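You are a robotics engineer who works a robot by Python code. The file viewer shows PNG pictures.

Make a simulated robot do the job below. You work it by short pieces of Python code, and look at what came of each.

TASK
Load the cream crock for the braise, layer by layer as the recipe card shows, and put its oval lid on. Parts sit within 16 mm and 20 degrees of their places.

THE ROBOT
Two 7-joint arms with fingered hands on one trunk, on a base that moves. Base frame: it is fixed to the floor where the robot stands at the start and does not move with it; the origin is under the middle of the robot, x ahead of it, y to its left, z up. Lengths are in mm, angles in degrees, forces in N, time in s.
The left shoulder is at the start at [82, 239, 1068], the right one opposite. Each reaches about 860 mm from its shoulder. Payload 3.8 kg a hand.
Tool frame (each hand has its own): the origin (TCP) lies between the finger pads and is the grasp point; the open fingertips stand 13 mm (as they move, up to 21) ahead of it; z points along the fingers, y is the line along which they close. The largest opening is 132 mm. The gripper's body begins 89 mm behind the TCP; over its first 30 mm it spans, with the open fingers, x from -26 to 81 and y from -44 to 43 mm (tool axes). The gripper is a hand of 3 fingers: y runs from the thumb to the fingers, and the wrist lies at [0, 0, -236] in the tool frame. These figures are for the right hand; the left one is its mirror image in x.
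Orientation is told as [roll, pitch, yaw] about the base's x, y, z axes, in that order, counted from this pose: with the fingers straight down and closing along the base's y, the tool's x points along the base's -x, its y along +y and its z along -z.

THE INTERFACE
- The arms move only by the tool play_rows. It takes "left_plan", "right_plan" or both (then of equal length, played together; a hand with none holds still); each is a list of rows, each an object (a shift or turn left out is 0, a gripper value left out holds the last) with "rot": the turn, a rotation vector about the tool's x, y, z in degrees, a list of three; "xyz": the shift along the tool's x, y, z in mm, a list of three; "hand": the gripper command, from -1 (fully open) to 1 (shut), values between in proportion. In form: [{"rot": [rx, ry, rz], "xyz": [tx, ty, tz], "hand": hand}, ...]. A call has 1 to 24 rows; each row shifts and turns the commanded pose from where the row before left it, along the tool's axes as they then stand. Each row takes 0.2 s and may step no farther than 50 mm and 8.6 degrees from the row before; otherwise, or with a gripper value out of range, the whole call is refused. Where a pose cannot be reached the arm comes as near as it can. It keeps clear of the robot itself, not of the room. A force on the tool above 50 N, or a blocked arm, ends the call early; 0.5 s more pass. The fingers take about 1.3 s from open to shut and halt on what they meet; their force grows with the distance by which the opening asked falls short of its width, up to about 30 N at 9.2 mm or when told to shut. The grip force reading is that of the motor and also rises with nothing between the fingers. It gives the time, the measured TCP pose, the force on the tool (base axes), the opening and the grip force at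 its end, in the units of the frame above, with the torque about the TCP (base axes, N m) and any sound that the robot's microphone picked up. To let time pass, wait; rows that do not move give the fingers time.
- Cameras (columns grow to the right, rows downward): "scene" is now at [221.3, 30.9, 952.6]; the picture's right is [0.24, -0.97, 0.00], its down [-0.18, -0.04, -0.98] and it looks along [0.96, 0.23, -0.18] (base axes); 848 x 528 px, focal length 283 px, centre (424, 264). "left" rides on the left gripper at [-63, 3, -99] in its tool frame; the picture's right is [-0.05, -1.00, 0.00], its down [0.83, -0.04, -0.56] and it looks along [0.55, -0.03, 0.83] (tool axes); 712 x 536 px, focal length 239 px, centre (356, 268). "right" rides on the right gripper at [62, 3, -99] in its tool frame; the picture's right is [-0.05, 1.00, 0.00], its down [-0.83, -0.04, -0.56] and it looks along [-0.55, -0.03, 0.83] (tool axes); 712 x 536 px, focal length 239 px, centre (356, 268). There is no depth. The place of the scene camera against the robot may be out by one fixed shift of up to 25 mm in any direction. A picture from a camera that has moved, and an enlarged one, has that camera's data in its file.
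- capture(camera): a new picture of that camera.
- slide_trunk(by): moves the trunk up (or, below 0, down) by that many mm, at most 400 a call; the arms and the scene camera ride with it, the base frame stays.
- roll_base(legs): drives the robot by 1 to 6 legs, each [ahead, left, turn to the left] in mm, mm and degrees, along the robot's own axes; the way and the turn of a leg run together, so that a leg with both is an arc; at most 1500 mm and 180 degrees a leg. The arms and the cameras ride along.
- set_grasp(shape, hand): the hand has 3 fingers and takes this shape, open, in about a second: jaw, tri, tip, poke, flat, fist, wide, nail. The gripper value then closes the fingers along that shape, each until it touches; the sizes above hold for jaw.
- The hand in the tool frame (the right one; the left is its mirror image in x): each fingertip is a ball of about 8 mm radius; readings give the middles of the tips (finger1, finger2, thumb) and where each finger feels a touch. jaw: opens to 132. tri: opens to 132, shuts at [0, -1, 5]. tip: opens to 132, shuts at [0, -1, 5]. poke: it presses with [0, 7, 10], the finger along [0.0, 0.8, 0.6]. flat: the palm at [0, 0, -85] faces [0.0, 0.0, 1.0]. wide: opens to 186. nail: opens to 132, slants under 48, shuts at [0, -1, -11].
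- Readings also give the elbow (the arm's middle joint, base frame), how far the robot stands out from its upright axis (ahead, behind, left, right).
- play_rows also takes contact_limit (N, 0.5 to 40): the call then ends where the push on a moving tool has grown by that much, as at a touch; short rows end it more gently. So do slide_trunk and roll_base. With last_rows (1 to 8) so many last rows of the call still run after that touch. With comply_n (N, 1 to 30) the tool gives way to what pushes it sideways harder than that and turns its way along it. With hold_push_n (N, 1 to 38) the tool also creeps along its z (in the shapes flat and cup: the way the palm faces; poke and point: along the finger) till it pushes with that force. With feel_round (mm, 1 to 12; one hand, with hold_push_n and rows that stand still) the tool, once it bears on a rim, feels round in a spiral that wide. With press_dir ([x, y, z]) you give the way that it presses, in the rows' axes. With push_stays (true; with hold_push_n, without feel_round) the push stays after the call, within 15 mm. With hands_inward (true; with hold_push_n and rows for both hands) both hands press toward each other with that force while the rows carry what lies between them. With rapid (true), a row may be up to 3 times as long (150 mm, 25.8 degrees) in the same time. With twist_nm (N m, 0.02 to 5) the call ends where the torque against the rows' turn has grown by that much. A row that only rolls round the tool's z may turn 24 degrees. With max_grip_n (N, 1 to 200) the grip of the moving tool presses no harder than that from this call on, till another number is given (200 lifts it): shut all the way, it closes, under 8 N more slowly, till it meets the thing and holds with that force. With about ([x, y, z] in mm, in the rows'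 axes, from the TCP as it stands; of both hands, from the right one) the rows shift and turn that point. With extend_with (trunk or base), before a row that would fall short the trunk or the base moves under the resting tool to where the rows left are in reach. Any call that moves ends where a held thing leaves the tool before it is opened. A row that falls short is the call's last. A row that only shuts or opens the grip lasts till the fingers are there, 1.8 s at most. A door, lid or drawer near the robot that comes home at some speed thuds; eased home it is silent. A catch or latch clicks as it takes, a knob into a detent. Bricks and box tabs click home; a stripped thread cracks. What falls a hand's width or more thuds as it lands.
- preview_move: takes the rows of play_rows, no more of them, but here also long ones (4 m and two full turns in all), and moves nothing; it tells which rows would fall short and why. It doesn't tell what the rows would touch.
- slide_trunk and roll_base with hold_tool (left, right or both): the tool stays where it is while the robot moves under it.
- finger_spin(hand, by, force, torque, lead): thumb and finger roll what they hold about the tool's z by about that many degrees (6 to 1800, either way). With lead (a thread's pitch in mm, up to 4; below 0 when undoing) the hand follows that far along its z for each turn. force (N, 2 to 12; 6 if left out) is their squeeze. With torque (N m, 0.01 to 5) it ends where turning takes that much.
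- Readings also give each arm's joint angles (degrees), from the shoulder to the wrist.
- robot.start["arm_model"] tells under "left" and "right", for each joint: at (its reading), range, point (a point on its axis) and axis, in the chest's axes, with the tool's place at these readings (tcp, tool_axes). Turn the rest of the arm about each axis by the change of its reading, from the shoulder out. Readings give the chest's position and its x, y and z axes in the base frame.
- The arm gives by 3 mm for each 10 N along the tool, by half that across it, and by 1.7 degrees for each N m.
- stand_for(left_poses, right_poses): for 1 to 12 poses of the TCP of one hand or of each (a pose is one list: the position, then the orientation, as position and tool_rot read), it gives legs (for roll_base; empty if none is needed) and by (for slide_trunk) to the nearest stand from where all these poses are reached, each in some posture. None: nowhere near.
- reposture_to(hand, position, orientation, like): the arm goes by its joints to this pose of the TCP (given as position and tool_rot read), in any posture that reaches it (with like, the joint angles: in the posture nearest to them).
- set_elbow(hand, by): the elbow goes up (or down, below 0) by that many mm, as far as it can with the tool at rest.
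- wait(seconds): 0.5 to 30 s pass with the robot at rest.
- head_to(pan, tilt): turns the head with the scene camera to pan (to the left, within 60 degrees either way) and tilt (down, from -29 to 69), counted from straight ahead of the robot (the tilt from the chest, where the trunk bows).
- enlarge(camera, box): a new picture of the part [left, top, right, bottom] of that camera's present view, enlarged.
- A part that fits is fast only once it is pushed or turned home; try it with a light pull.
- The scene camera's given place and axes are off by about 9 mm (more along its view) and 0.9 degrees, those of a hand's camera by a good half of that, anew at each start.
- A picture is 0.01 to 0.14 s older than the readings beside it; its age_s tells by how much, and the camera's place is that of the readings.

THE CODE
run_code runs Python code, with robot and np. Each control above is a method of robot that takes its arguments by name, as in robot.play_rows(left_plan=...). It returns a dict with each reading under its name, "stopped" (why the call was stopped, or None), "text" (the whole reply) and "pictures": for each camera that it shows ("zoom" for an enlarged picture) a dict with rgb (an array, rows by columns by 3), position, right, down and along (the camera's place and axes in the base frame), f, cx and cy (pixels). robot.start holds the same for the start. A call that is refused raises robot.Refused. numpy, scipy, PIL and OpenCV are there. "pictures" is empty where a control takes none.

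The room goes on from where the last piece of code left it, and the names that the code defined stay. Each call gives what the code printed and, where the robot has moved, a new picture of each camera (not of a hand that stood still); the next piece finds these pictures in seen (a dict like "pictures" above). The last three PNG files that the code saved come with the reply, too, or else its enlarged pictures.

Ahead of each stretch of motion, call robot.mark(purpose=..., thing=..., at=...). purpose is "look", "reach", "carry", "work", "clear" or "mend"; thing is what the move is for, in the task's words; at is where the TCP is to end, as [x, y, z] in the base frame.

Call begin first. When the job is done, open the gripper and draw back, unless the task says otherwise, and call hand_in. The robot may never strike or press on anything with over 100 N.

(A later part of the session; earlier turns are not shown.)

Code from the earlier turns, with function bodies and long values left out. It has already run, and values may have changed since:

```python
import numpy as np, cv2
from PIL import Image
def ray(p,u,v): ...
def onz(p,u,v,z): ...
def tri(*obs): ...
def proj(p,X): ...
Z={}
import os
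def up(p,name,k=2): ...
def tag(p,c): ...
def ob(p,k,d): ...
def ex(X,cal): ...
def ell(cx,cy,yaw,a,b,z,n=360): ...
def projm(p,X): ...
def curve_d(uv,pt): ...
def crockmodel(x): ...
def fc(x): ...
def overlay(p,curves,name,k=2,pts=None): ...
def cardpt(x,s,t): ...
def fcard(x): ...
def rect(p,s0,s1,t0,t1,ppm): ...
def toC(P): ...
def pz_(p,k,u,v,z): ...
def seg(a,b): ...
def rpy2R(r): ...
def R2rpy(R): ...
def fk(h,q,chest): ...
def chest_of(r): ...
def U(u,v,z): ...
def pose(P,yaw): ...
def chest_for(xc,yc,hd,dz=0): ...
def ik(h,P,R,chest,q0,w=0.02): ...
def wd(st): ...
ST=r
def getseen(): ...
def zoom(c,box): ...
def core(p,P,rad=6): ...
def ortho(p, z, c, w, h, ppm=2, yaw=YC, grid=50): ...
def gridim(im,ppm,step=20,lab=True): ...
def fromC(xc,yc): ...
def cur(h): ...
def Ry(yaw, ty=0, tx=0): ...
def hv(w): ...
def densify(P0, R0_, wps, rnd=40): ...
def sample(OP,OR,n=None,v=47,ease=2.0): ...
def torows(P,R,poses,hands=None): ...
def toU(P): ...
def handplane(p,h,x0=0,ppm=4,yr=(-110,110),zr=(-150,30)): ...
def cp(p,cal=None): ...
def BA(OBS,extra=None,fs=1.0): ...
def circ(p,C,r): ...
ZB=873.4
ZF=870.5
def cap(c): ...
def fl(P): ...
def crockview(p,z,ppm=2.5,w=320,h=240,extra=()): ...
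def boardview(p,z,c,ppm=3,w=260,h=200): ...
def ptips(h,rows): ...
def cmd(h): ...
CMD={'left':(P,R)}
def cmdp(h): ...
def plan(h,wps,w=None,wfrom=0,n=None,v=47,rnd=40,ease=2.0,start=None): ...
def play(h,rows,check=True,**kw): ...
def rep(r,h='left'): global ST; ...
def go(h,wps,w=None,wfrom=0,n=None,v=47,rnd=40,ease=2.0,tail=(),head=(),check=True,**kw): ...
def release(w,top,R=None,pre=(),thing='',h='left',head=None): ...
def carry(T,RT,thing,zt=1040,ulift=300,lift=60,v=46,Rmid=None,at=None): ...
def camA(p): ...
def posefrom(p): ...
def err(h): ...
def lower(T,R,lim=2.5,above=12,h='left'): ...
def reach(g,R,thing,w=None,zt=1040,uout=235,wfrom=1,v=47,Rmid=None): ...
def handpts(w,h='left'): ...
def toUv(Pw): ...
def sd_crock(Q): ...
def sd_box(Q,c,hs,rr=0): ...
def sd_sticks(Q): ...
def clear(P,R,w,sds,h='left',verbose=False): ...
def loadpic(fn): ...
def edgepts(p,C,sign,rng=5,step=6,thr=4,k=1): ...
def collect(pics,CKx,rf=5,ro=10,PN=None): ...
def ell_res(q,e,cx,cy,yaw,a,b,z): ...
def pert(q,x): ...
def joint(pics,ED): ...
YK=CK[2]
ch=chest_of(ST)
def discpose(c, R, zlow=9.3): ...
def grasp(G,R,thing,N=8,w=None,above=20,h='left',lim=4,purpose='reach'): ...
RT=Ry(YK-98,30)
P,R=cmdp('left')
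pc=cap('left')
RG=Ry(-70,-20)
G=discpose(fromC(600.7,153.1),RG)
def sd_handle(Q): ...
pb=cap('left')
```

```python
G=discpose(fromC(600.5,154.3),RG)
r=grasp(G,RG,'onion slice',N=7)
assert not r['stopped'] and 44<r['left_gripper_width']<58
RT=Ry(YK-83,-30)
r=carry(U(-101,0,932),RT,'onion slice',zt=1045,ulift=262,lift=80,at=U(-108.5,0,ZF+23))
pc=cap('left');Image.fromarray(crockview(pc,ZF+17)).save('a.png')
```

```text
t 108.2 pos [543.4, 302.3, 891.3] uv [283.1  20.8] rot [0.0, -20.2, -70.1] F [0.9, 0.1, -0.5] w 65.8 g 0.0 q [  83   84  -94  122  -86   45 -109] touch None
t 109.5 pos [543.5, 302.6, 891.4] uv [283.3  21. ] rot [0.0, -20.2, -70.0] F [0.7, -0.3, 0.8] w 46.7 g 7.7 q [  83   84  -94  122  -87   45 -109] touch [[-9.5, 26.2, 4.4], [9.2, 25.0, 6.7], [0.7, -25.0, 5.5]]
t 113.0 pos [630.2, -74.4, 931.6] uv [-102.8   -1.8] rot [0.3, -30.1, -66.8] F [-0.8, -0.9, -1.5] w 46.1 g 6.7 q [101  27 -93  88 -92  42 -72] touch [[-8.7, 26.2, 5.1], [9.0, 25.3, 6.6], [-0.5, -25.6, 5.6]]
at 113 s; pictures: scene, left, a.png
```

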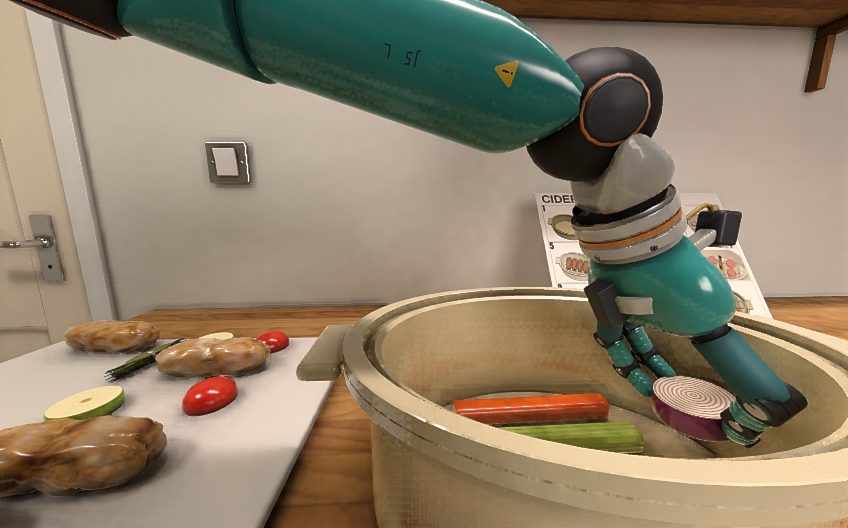

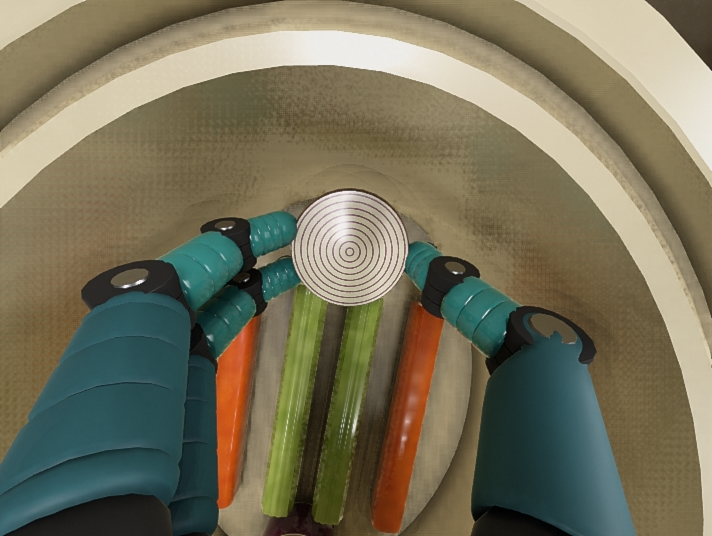

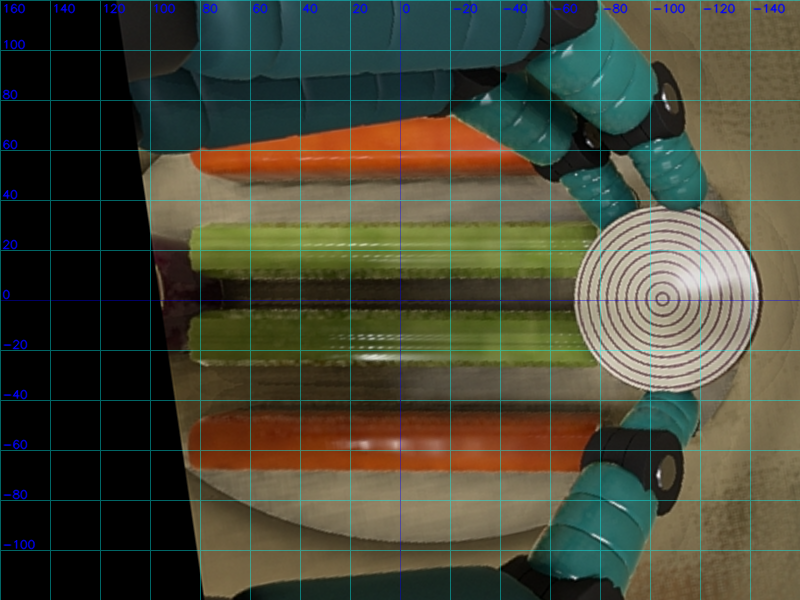

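```python
r=lower(U(-108.5,0.5,ZF+23.5),RT,above=22)
assert r['left_position'][2]<ZF+29
P,R=cmdp('left')
r=release(57,U(-75,0,1030),R=Ry(YK-86,-15),pre=[(U(-106,0,930),R),(U(-95,0,980),R)],thing='onion slice')
pc=cap('left');Image.fromarray(crockview(pc,ZF+19)).save('a.png')
RG=Ry(-72)
r=reach(np.r_[fromC(748,270),960],RG,'rib',w=66)
pb=cap('left');Image.fromarray(boardview(pb,ZB+20,(748,270),w=240,h=160)).save('b.png')
```

```text
t 115.2 pos [634.4, -79.8, 894.8] uv [-109.2    0.7] rot [0.4, -30.1, -66.9] F [0.6, 0.0, -0.1] w 46.1 g 6.4 q [ 98  24 -94  84 -95  40 -72] touch [[-8.8, 25.6, 5.1], [8.5, 25.0, 5.1], [0.1, -25.5, 4.9]]
t 117.7 pos [624.1, -44.7, 1028.9] uv [-72.6   0.7] rot [0.0, -15.0, -69.6] F [0.0, -0.1, -0.5] w 56.3 g 0.1 q [111  27 -86  80 -73  68 -86] touch None
t 121.0 pos [656.0, 449.4, 961.5] uv [392.6 170.2] rot [0.1, -0.3, -72.0] F [-0.1, -0.2, -0.6] w 65.3 g 0.1 q [  93   77  -93   85  -76   76 -136] touch None
at 121 s; pictures: scene, left, a.png, b.png
```

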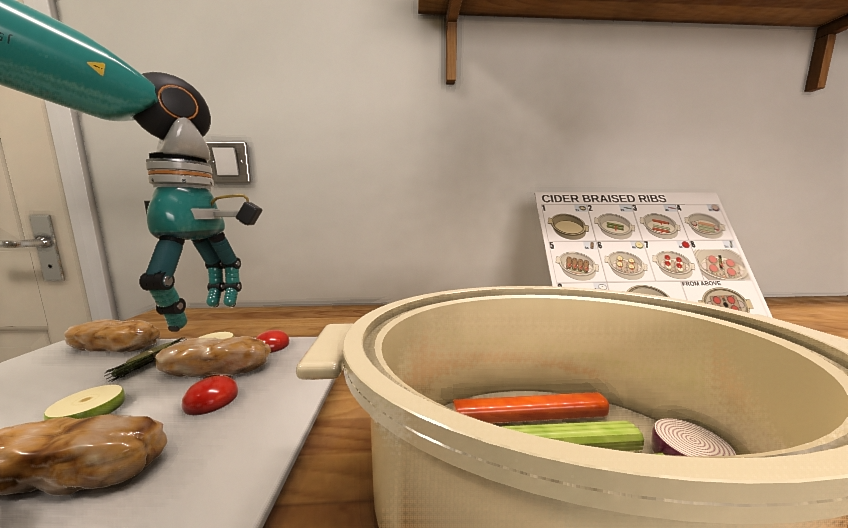

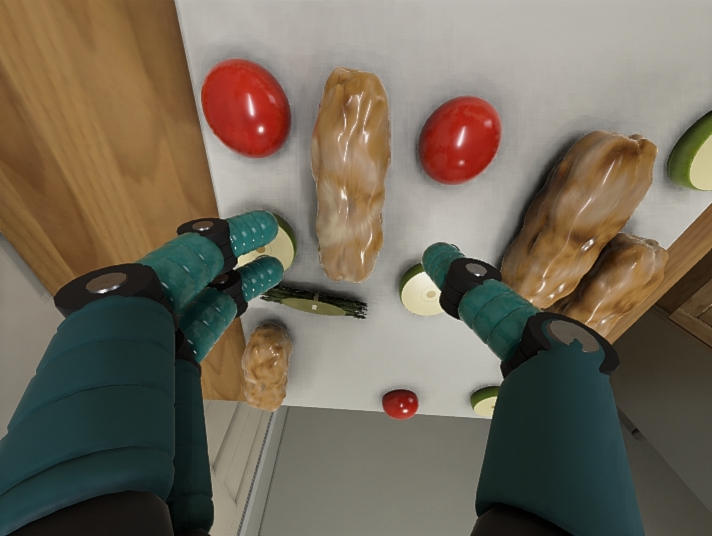

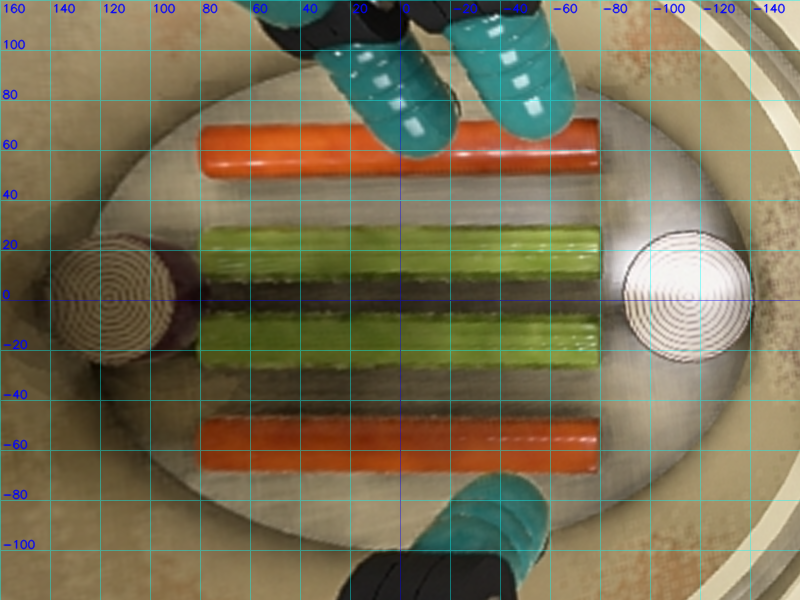

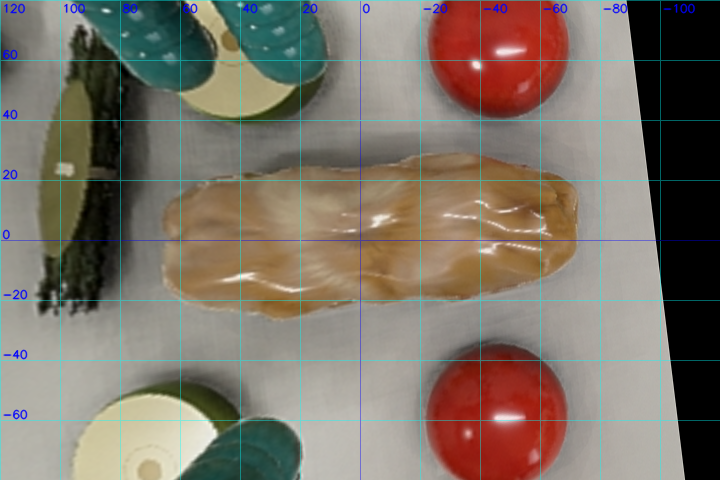

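```python
pb=zoom('left',[200,30,712,415])
ims=[ortho(p,ZB+20,fromC(*c),170,80,3)[0] for p,c in[(Z['l2'],(531,335)),(Z['l2'],(597,272)),(pb,(750,267))]]
p4=[loadpic(f[:-5]) for f in sorted(os.listdir('pics')) if f.endswith('_left.json')]
ims.append(ortho(Z['r2'],ZB+20,fromC(820,475),170,80,3)[0])
Image.fromarray(np.vstack([np.hstack(ims[:2]),np.hstack(ims[2:])])).save('a.png')
zc=zoom('scene',[548,240,618,288]);zr=zoom('right',[0,100,120,205])
Image.fromarray(np.hstack([cv2.resize(zc['rgb'],(636,396)),cv2.resize(zr['rgb'],(526,396))])).save('b.png')
```

```text
at 121 s; pictures: a.png, b.png
```

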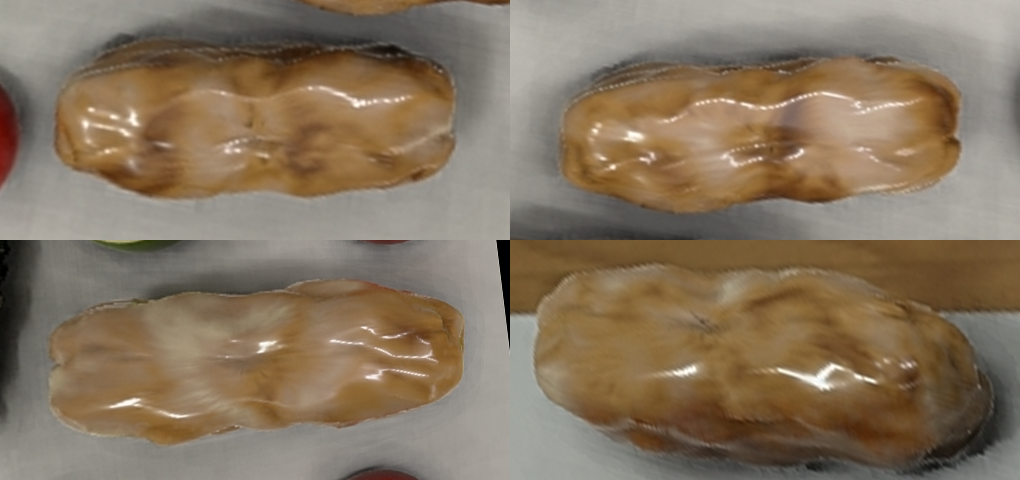

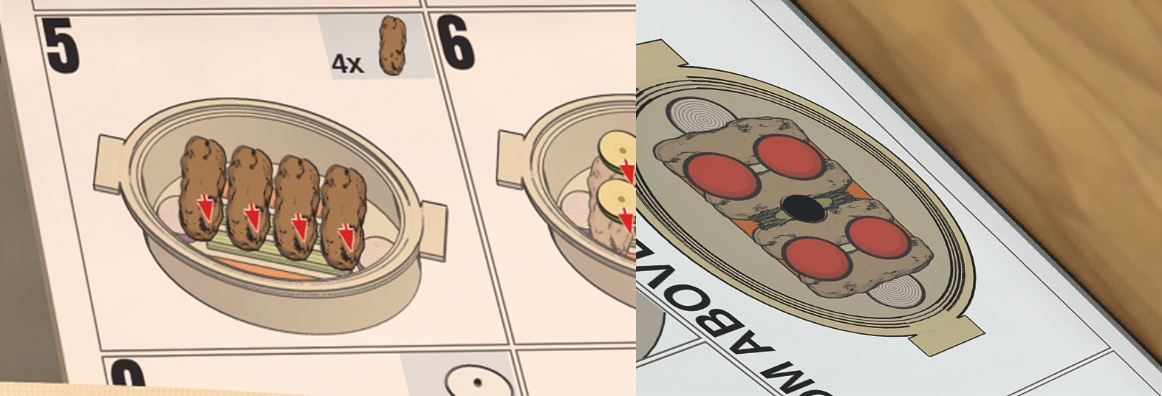

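```python
RG=Ry(-71.2);G=np.r_[fromC(750,266.5),ZB+29]
r=grasp(G,RG,'rib',N=12,w=62)
print(r['left_fingertips'])
```

```text
t 123.6 pos [657.8, 445.2, 903.7] uv [388.1 170.8] rot [0.2, 0.2, -71.4] F [0.5, -0.9, 0.5] w 62.5 g 0.2 q [  89   73  -96   84  -78   69 -135] touch None
t 125.2 pos [658.0, 445.2, 903.4] uv [388.  170.9] rot [0.2, 0.2, -71.4] F [-0.1, -0.4, 0.1] w 40.1 g 11.8 q [  89   73  -96   84  -78   69 -135] touch [[-10.4, 22.6, 5.2], [11.7, 23.8, 5.9], [0.2, -21.3, 4.2]]
[[-12.2, 28.1, 5.1], [12.5, 28.7, 5.3], [0.1, -27.5, 4.0]]
at 125 s; pictures: scene, left
```

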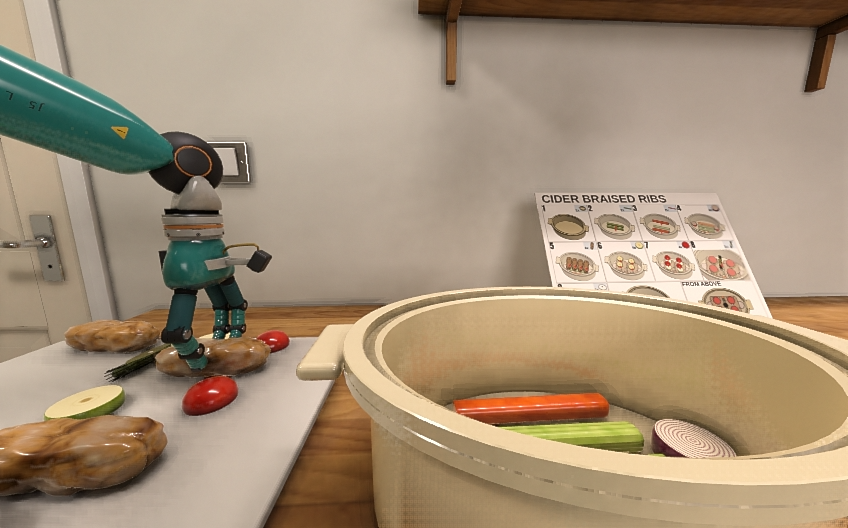

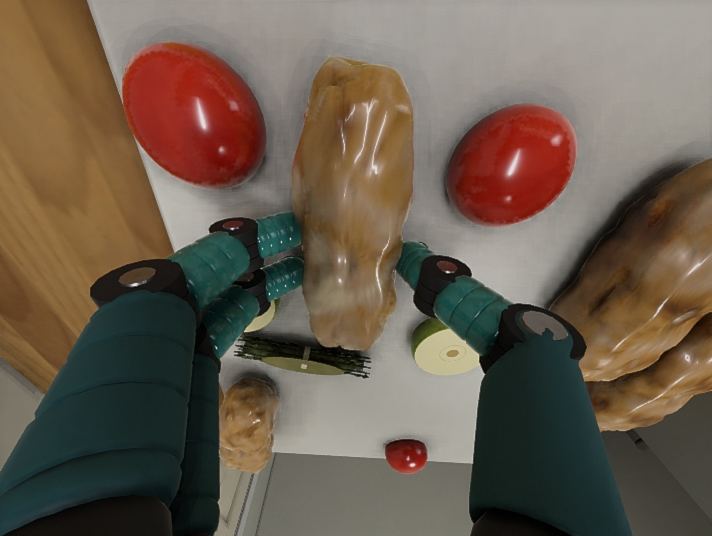

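```python
RT=Ry(YK,0,8);T=U(-81.5,0,ZF+18+30+4)
print(clear(T,RT,51,[sd_crock],verbose=True))
r=carry(U(-76,0,950),RT,'rib',zt=1060,ulift=290,lift=70,at=T)
pc=cap('left');Image.fromarray(crockview(pc,ZF+18)).save('a.png')
```

```text
sd_crock [  0. -55. -46.  11.] [-129.   -0.  975.] 4.9
[4.9]
t 129.0 pos [622.6, -46.3, 950.9] uv [-73.7  -1.2] rot [-8.2, 0.0, 16.4] F [0.4, 0.2, -1.6] w 40.0 g 11.9 q [ 112   18 -100   72  -66   62   -4] touch [[-11.1, 21.4, 4.9], [12.3, 22.5, 4.8], [0.0, -21.8, 4.0]]
at 129 s; pictures: scene, left, a.png
```

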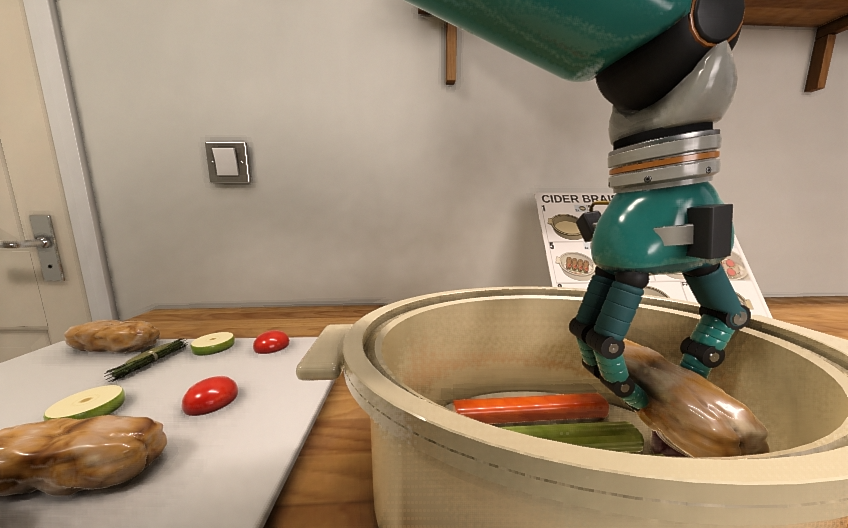

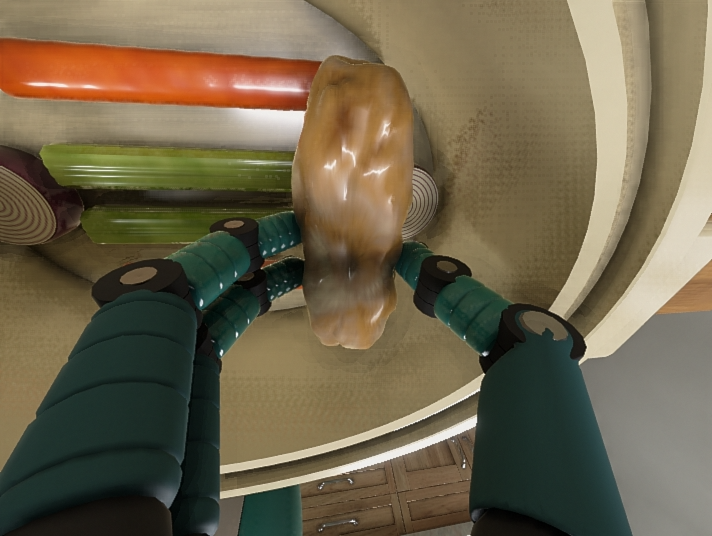

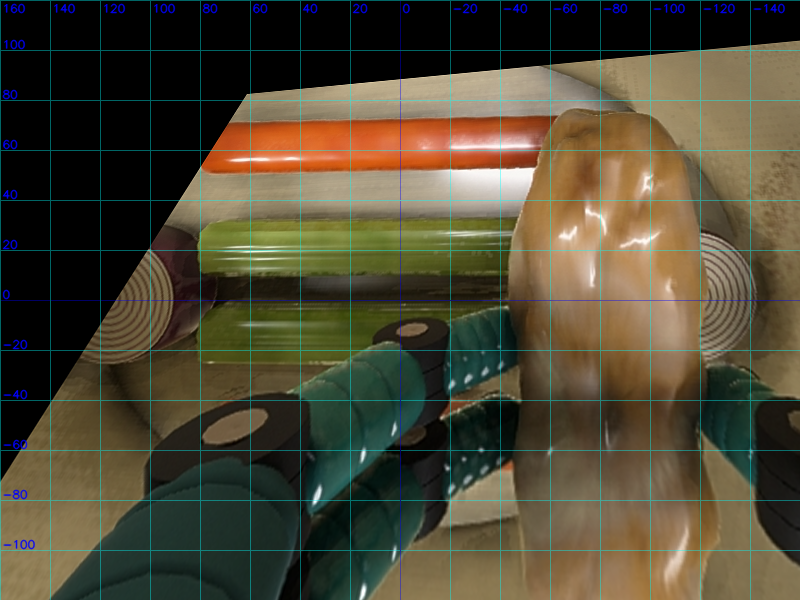

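```python
r=lower(U(-81.5,0,ZF+18+31),RT,above=18,lim=2)
assert r['left_position'][2]<ZF+18+38
P,R=cmdp('left')
r=release(51,U(-60,0,1030),R=Ry(YK-5,0,3),pre=[(P+[0,0,35],R)],thing='rib')
pc=cap('left');Image.fromarray(crockview(pc,ZF+18+20)).save('a.png')
```

```text
t 130.9 pos [627.1, -53.1, 920.9] uv [-81.5   1.2] rot [-8.3, 0.1, 16.3] F [-0.1, -0.7, -0.8] w 40.0 g 12.5 q [ 110   16 -101   70  -68   60   -4] touch [[-10.9, 21.5, 4.2], [11.9, 23.1, 4.5], [-0.2, -22.1, 4.4]]
t 133.1 pos [621.5, -31.5, 1030.1] uv [-59.2   1.9] rot [-3.4, 0.1, 11.3] F [0.7, 0.3, 0.5] w 51.0 g 0.1 q [119  20 -96  69 -60  74 -12] touch None
at 133 s; pictures: scene, left, a.png
```

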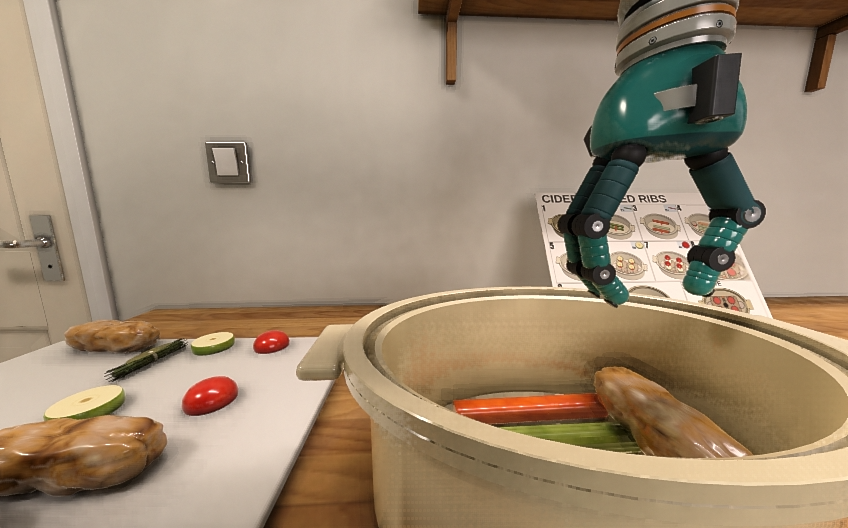

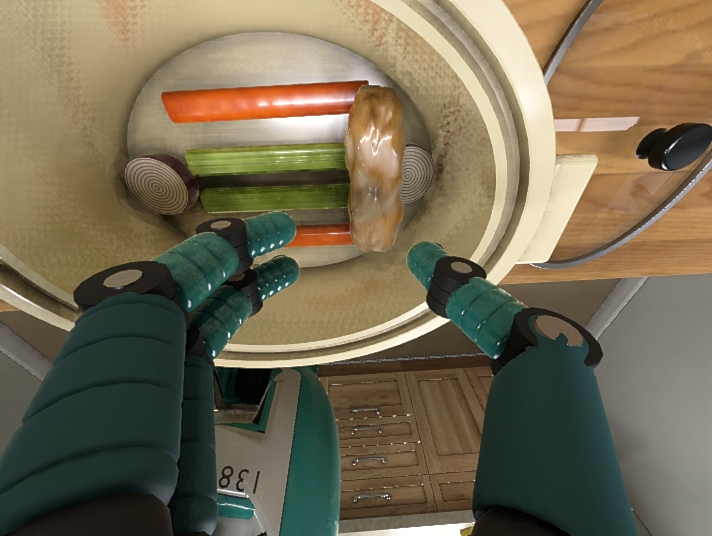

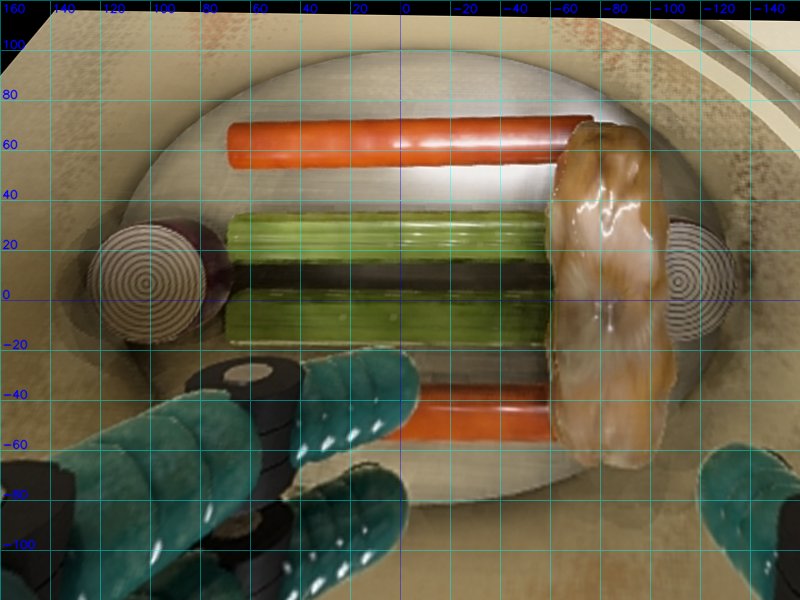

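```python
d=fromC(531+(120-122)/3,335+(255-255)/3);o=cp(Z['l2'])['position'];uv=proj(cp(Z['l2']),np.r_[d,ZB+20]);print(tri((cp(Z['l2']),*uv),(cp(Z['r2']),878/2,125/2)))
d=fromC(820+(360-322)/3,475+(765-703)/3);print(onz(cp(Z['r2']),*proj(cp(Z['r2']),np.r_[d,ZB+20]),ZB+34))
RG=Ry(-72)
r=reach(np.r_[fromC(598,266),950],RG,'rib',w=56)
pb=cap('left');Image.fromarray(boardview(pb,ZB+20,(580,290),w=260,h=180)).save('b.png')
```

```text
(array([435.04, 458.82, 914.15]), [0.7, 0.7])
[674.74 670.6  907.4 ]
t 136.2 pos [511.0, 407.9, 949.6] uv [393.5  19.4] rot [-0.1, 0.0, -72.0] F [0.9, 0.5, -0.6] w 55.7 g 0.0 q [  97   93 -100  123  -83   70 -116] touch None
at 136 s; pictures: scene, left, b.png
```

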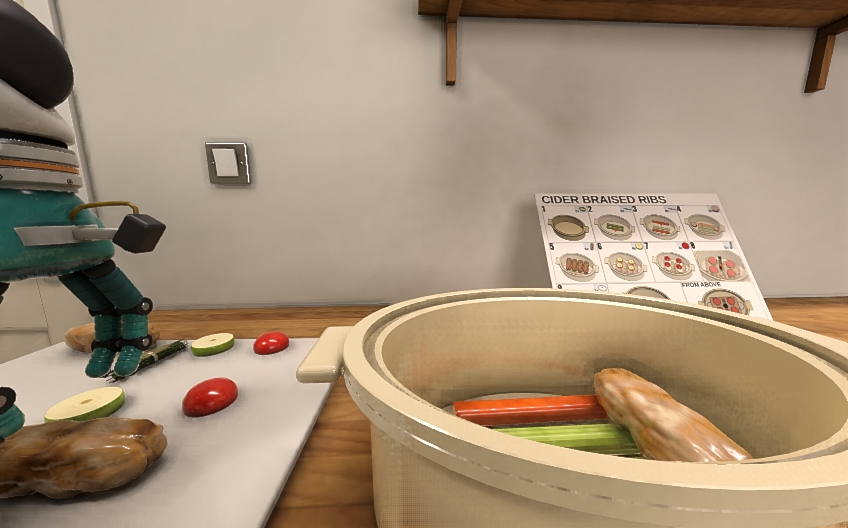

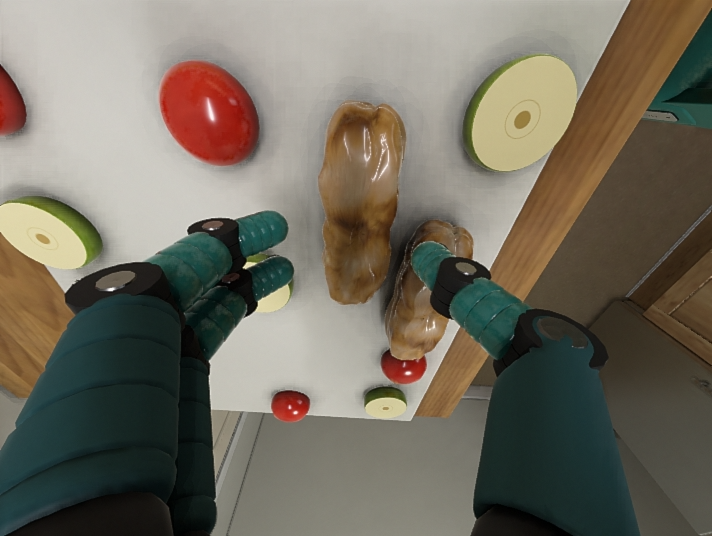

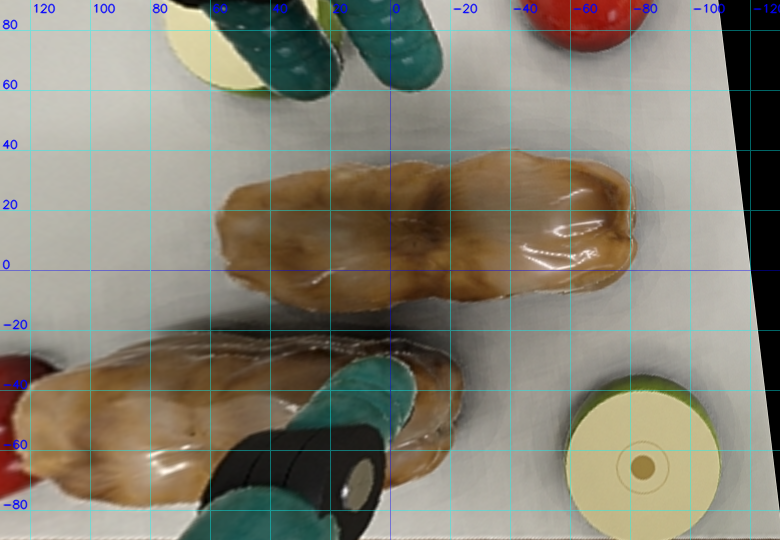

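```python
RG=Ry(-73.2);G=np.r_[fromC(593.8,256),ZB+36]
r=grasp(G,RG,'rib',N=12,w=55)
print(r['left_fingertips'])
```

```text
t 138.4 pos [510.1, 395.4, 908.8] uv [381.8  15. ] rot [0.0, -0.1, -73.0] F [-0.8, -0.2, 0.2] w 55.2 g 0.0 q [  96   90 -105  124  -88   64 -112] touch None
t 139.9 pos [510.4, 395.5, 909.3] uv [381.8  15.3] rot [0.1, -0.1, -73.0] F [0.2, 0.7, 1.4] w 38.8 g 12.2 q [  96   90 -105  124  -88   64 -112] touch [[-12.6, 22.0, 6.4], [10.5, 21.8, 7.8], [0.0, -21.2, 5.8]]
[[-12.0, 27.1, 5.0], [12.5, 27.6, 4.7], [-0.3, -27.2, 4.6]]
at 140 s; pictures: scene, left
```

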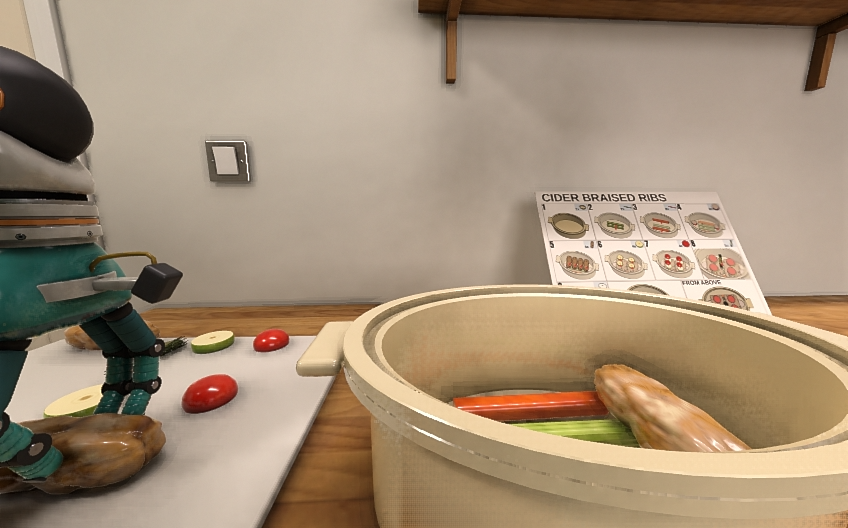

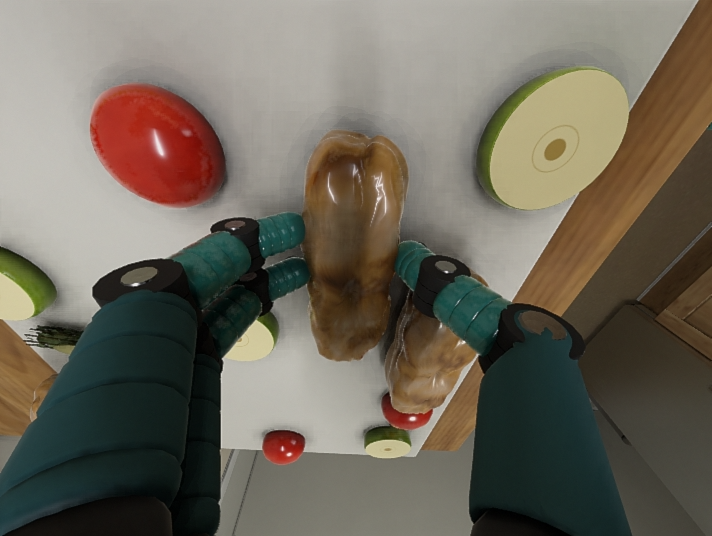

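```python
P,R=cmdp('left');T=U(-27.5,20,ZF+18+36+7)
robot.mark(purpose="carry",thing="rib",at=fl(T))
r=go('left',[(P+[0,0,30],R)],v=12)
print(r['left_fingertips'])
```

```text
t 141.2 pos [510.7, 395.9, 930.8] uv [382.1  15.7] rot [0.0, -0.2, -73.2] F [0.2, 0.4, -0.2] w 14.5 g 0.1 q [  98   92 -103  125  -85   67 -113] touch None
   stopped in row 4 (left hand): the held thing left the tool; the commanded pose is now the measured one
[[-11.9, 15.7, 5.9], [12.0, 15.1, 5.1], [0.5, -15.6, 3.3]]
at 142 s; pictures: scene, left
```

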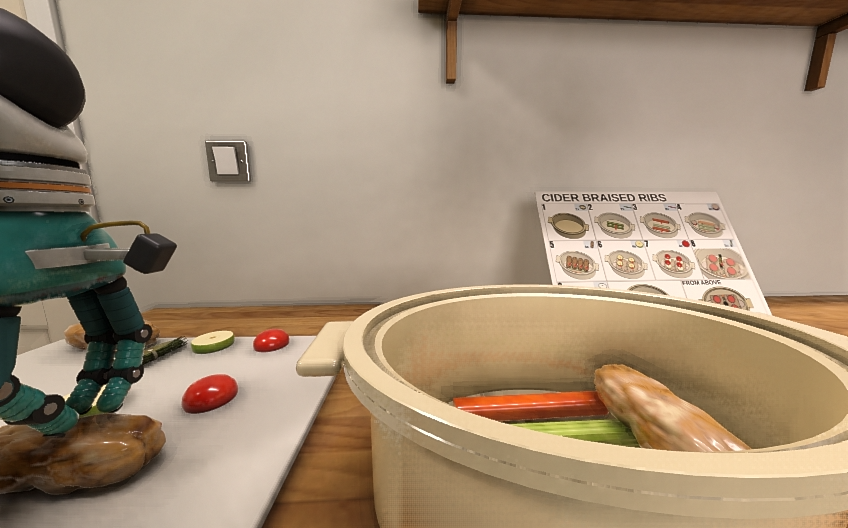

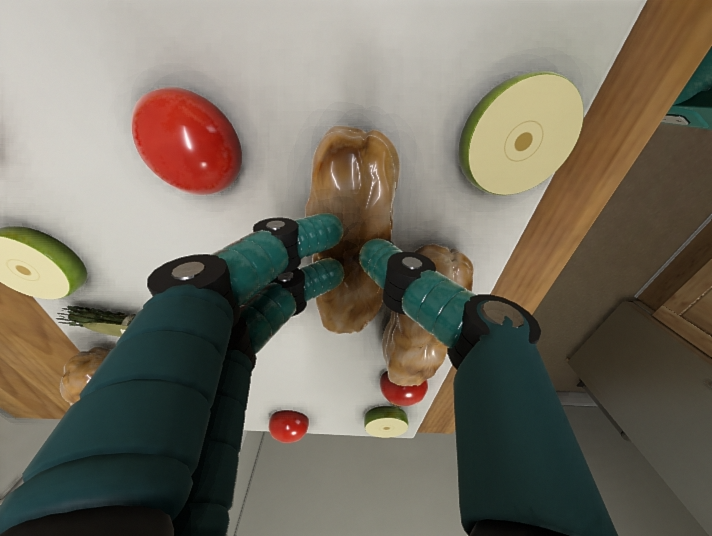

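```python
pb=cap('left');Image.fromarray(boardview(pb,ZB+20,(580,290),w=260,h=180)).save('b.png')
robot.mark(purpose="mend",thing="rib",at=fl(np.r_[fromC(593.8,258),ZB+28]))
r=play('left',[dict(hand=hv(56))],check=False)
```

```text
t 143.2 pos [510.2, 398.2, 932.1] uv [384.5  15.9] rot [0.0, -0.2, -73.2] F [0.4, -0.5, 0.5] w 54.4 g 0.0 q [  98   92 -103  125  -85   67 -114] touch None
at 143 s; pictures: scene, left, b.png
```

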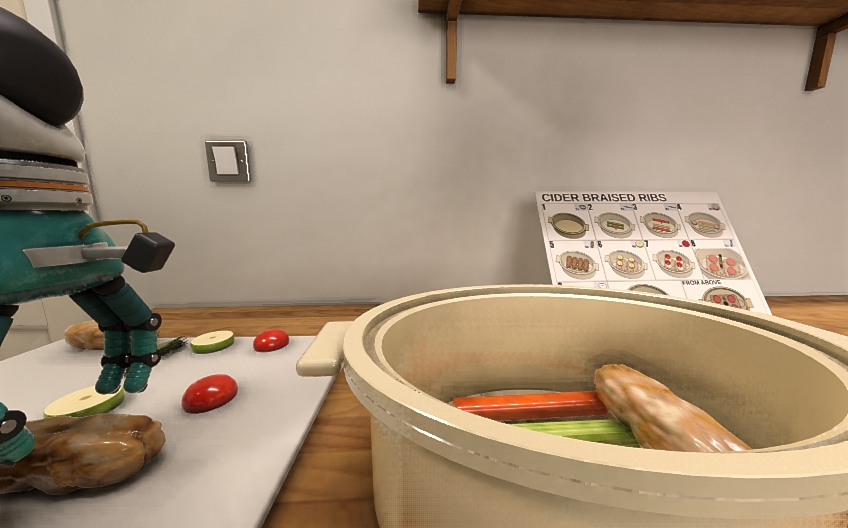

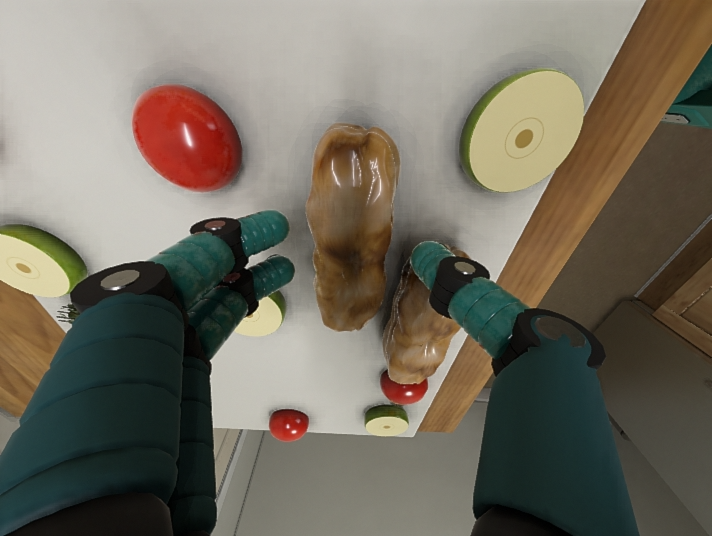

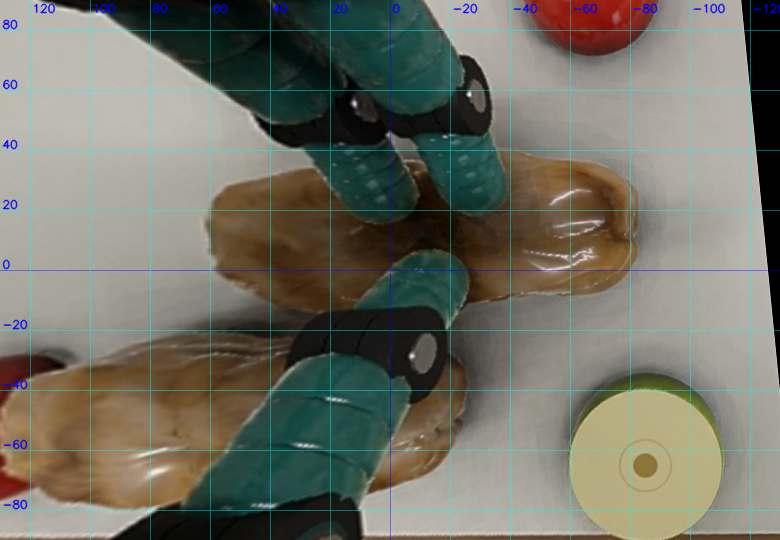

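```python
G=np.r_[fromC(594,259),ZB+27]
r=grasp(G,RG,'rib',N=13,purpose='mend')
print(r['left_fingertips'])
```

```text
t 144.9 pos [513.6, 400.3, 900.9] uv [385.5  19.7] rot [0.0, -0.2, -73.2] F [-0.4, -0.3, 0.4] w 54.4 g 0.1 q [  94   89 -104  123  -89   63 -113] touch None
t 146.2 pos [513.4, 400.7, 900.6] uv [386.   19.7] rot [0.0, -0.2, -73.2] F [-1.0, 0.3, 0.8] w 39.3 g 13.5 q [  94   89 -104  123  -89   63 -113] touch [[-12.0, 18.3, 4.8], [11.2, 17.5, 4.6], [0.7, -26.5, 3.8]]
[[-12.1, 24.0, 4.9], [12.1, 22.4, 5.5], [0.0, -32.9, 3.8]]
at 146 s; pictures: scene, left
```

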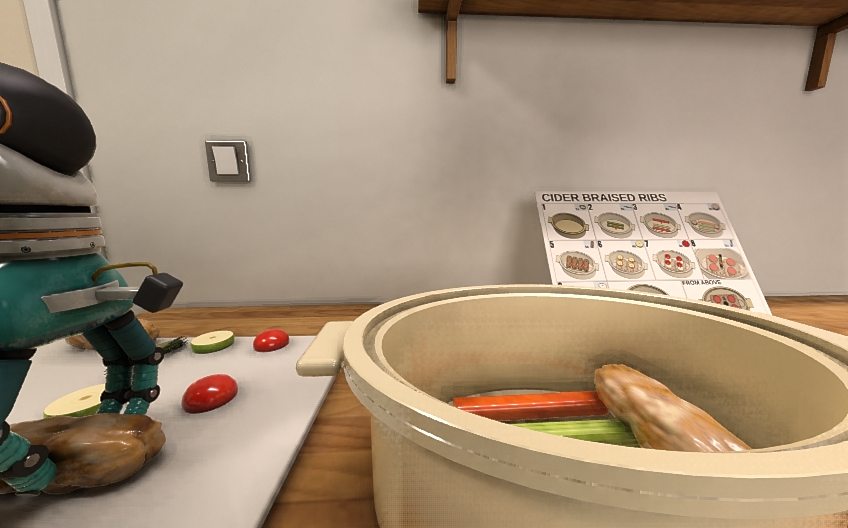

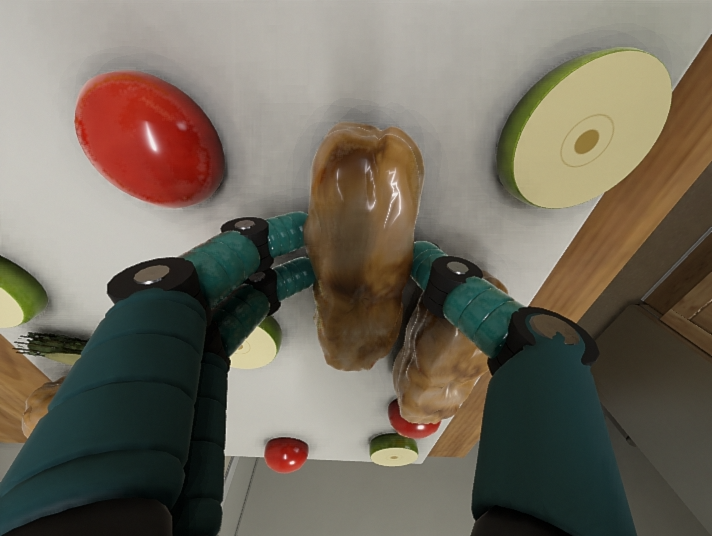

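```python
CMD['left']=None;RT=Ry(YK,0,18)
r=carry(U(-14,17,955),RT,'rib',zt=1060,ulift=290,lift=70,at=U(-17,17,920),v=42)
print(r['left_fingertips'])
pc=cap('left')
```

```text
t 150.4 pos [621.4, 14.8, 954.2] uv [-14.7  14.8] rot [-18.0, -0.1, 16.2] F [-0.3, 0.6, -2.7] w 38.9 g 13.2 q [ 113   36 -104   93  -69   46   -2] touch [[-11.9, 18.2, 5.0], [11.4, 18.2, 4.5], [0.2, -26.1, 3.4]]
[[-11.7, 23.9, 5.7], [11.8, 24.3, 5.1], [-0.2, -32.7, 4.4]]
at 150 s; pictures: scene, left
```

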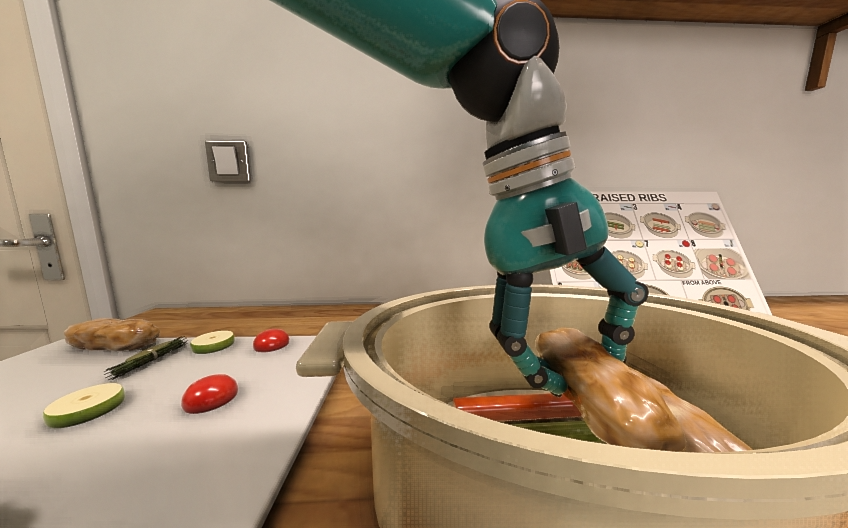

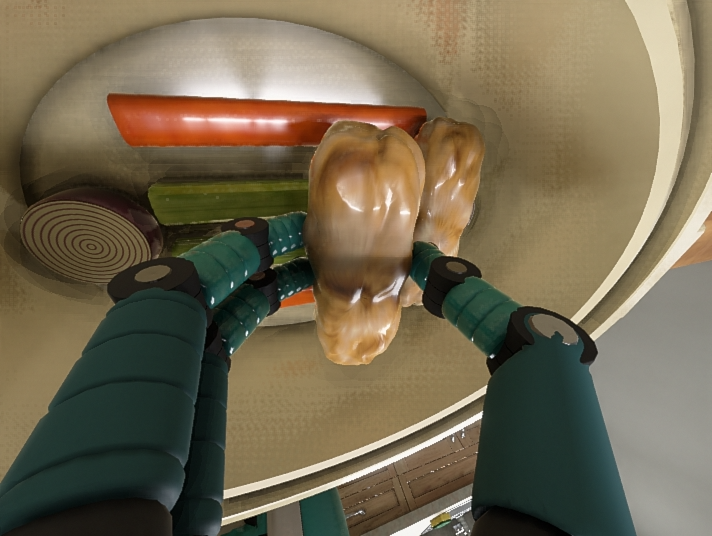

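```python
r=lower(U(-16.8,16.5,916),RT,above=20,lim=2.5)
assert r['left_position'][2]<923
P,R=cmdp('left')
r=release(57,U(0,5,1030),R=Ry(YK+5,0,6),pre=[(P+[0,0,35],R)],thing='rib')
pc=cap('left');Image.fromarray(crockview(pc,ZF+18+22)).save('a.png')
```

```text
t 152.9 pos [622.9, 13.6, 919.1] uv [-16.3  15.9] rot [-18.0, 0.0, 16.1] F [-0.2, -0.7, -1.2] w 38.8 g 12.8 q [ 110   33 -106   91  -72   44   -2] touch [[-12.5, 18.4, 5.8], [11.2, 17.5, 6.0], [0.3, -26.4, 4.0]]
   stopped in row 9 (left hand): the force on the tool changed by as much as was asked; the commanded pose now lies on the row's line, as far along as the tool got
t 155.2 pos [605.9, 27.0, 1030.7] uv [1.3 3.4] rot [-6.0, 0.0, 21.1] F [-0.5, 0.3, 0.4] w 57.1 g 0.0 q [ 122   34 -101   88  -60   66    1] touch None
at 155 s; pictures: scene, left, a.png
```

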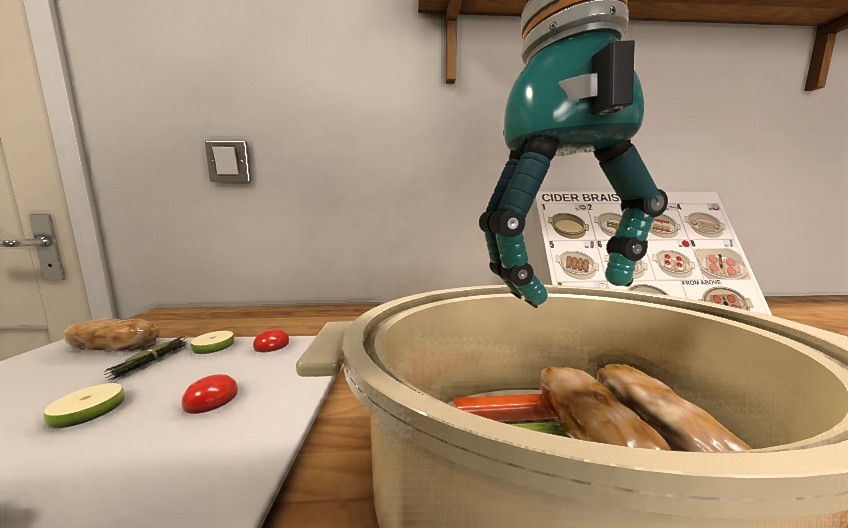

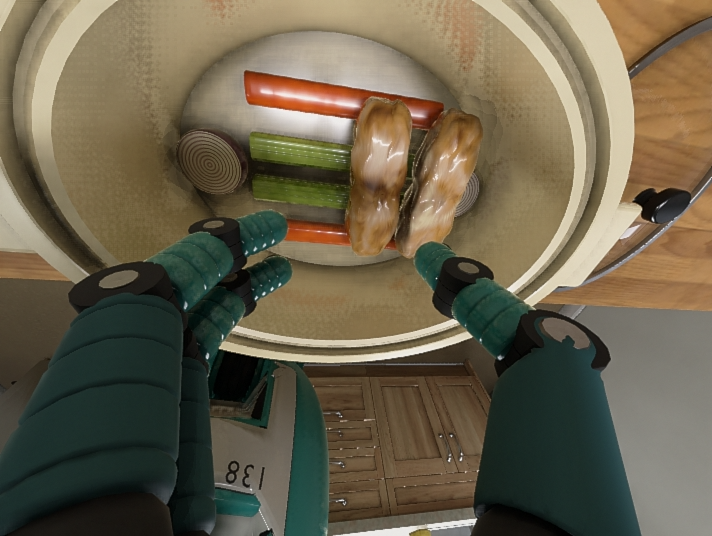

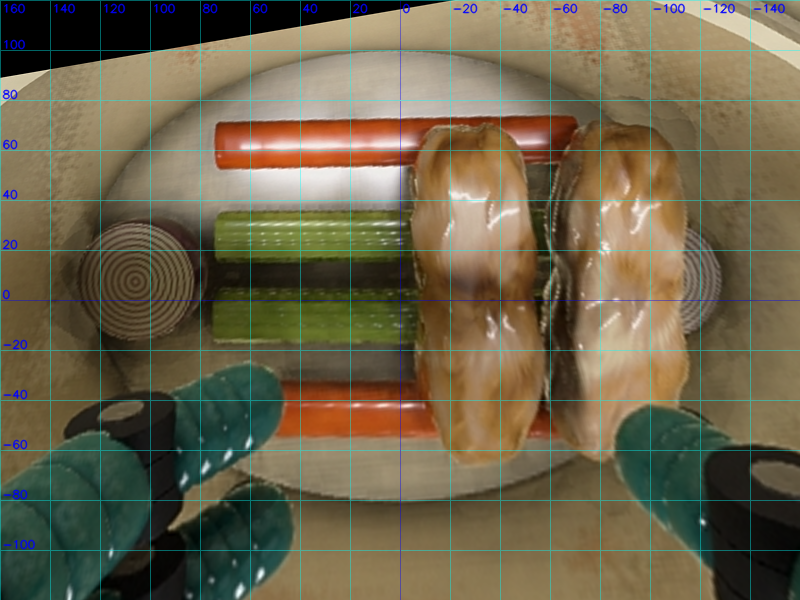

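```python
sc=getseen()['scene'];a_=onz(cp(sc),66,336,895);b_=onz(cp(sc),158,334,895);print(toC(a_),toC(b_))
ch=chest_of(ST);q=np.array([75,60,-70,40,-90,80,0.])
for ty,tx in[(0,0),(-10,0),(-10,6),(-12,8)]:
    qq,e=ik('left',np.r_[fromC(832,470),ZB+27],Ry(102,ty,tx),ch,q);print(ty,tx,qq.round(),round(e,1))
```

```text
[814.06 536.26] [817.8 399.8]
0 0 [ 76.  57. -68.  14. -87.  84. -16.] 0.2
-10 0 [ 75.  64. -72.  36. -93.  82.   0.] 0.0
-10 6 [ 71.  72. -71.  51. -93.  75.   8.] 0.0
-12 8 [ 70.  74. -71.  56. -96.  73.  11.] 0.0
at 155 s; pictures: none, as the robot has not moved
```

```python
CMD['left']=None
RG=Ry(100,-10,4)
r=reach(np.r_[fromC(822,468),952],RG,'rib',w=62)
pb=cap('left');Image.fromarray(boardview(pb,ZB+24,(820,470),w=240,h=140)).save('b.png')
```

```text
t 159.1 pos [677.3, 660.7, 952.5] uv [589.4 250. ] rot [-4.1, -9.9, 100.0] F [1.0, -0.3, 0.5] w 61.4 g 0.0 q [ 101   75 -122   55  -64   66    3] touch None
at 159 s; pictures: scene, left, b.png
```

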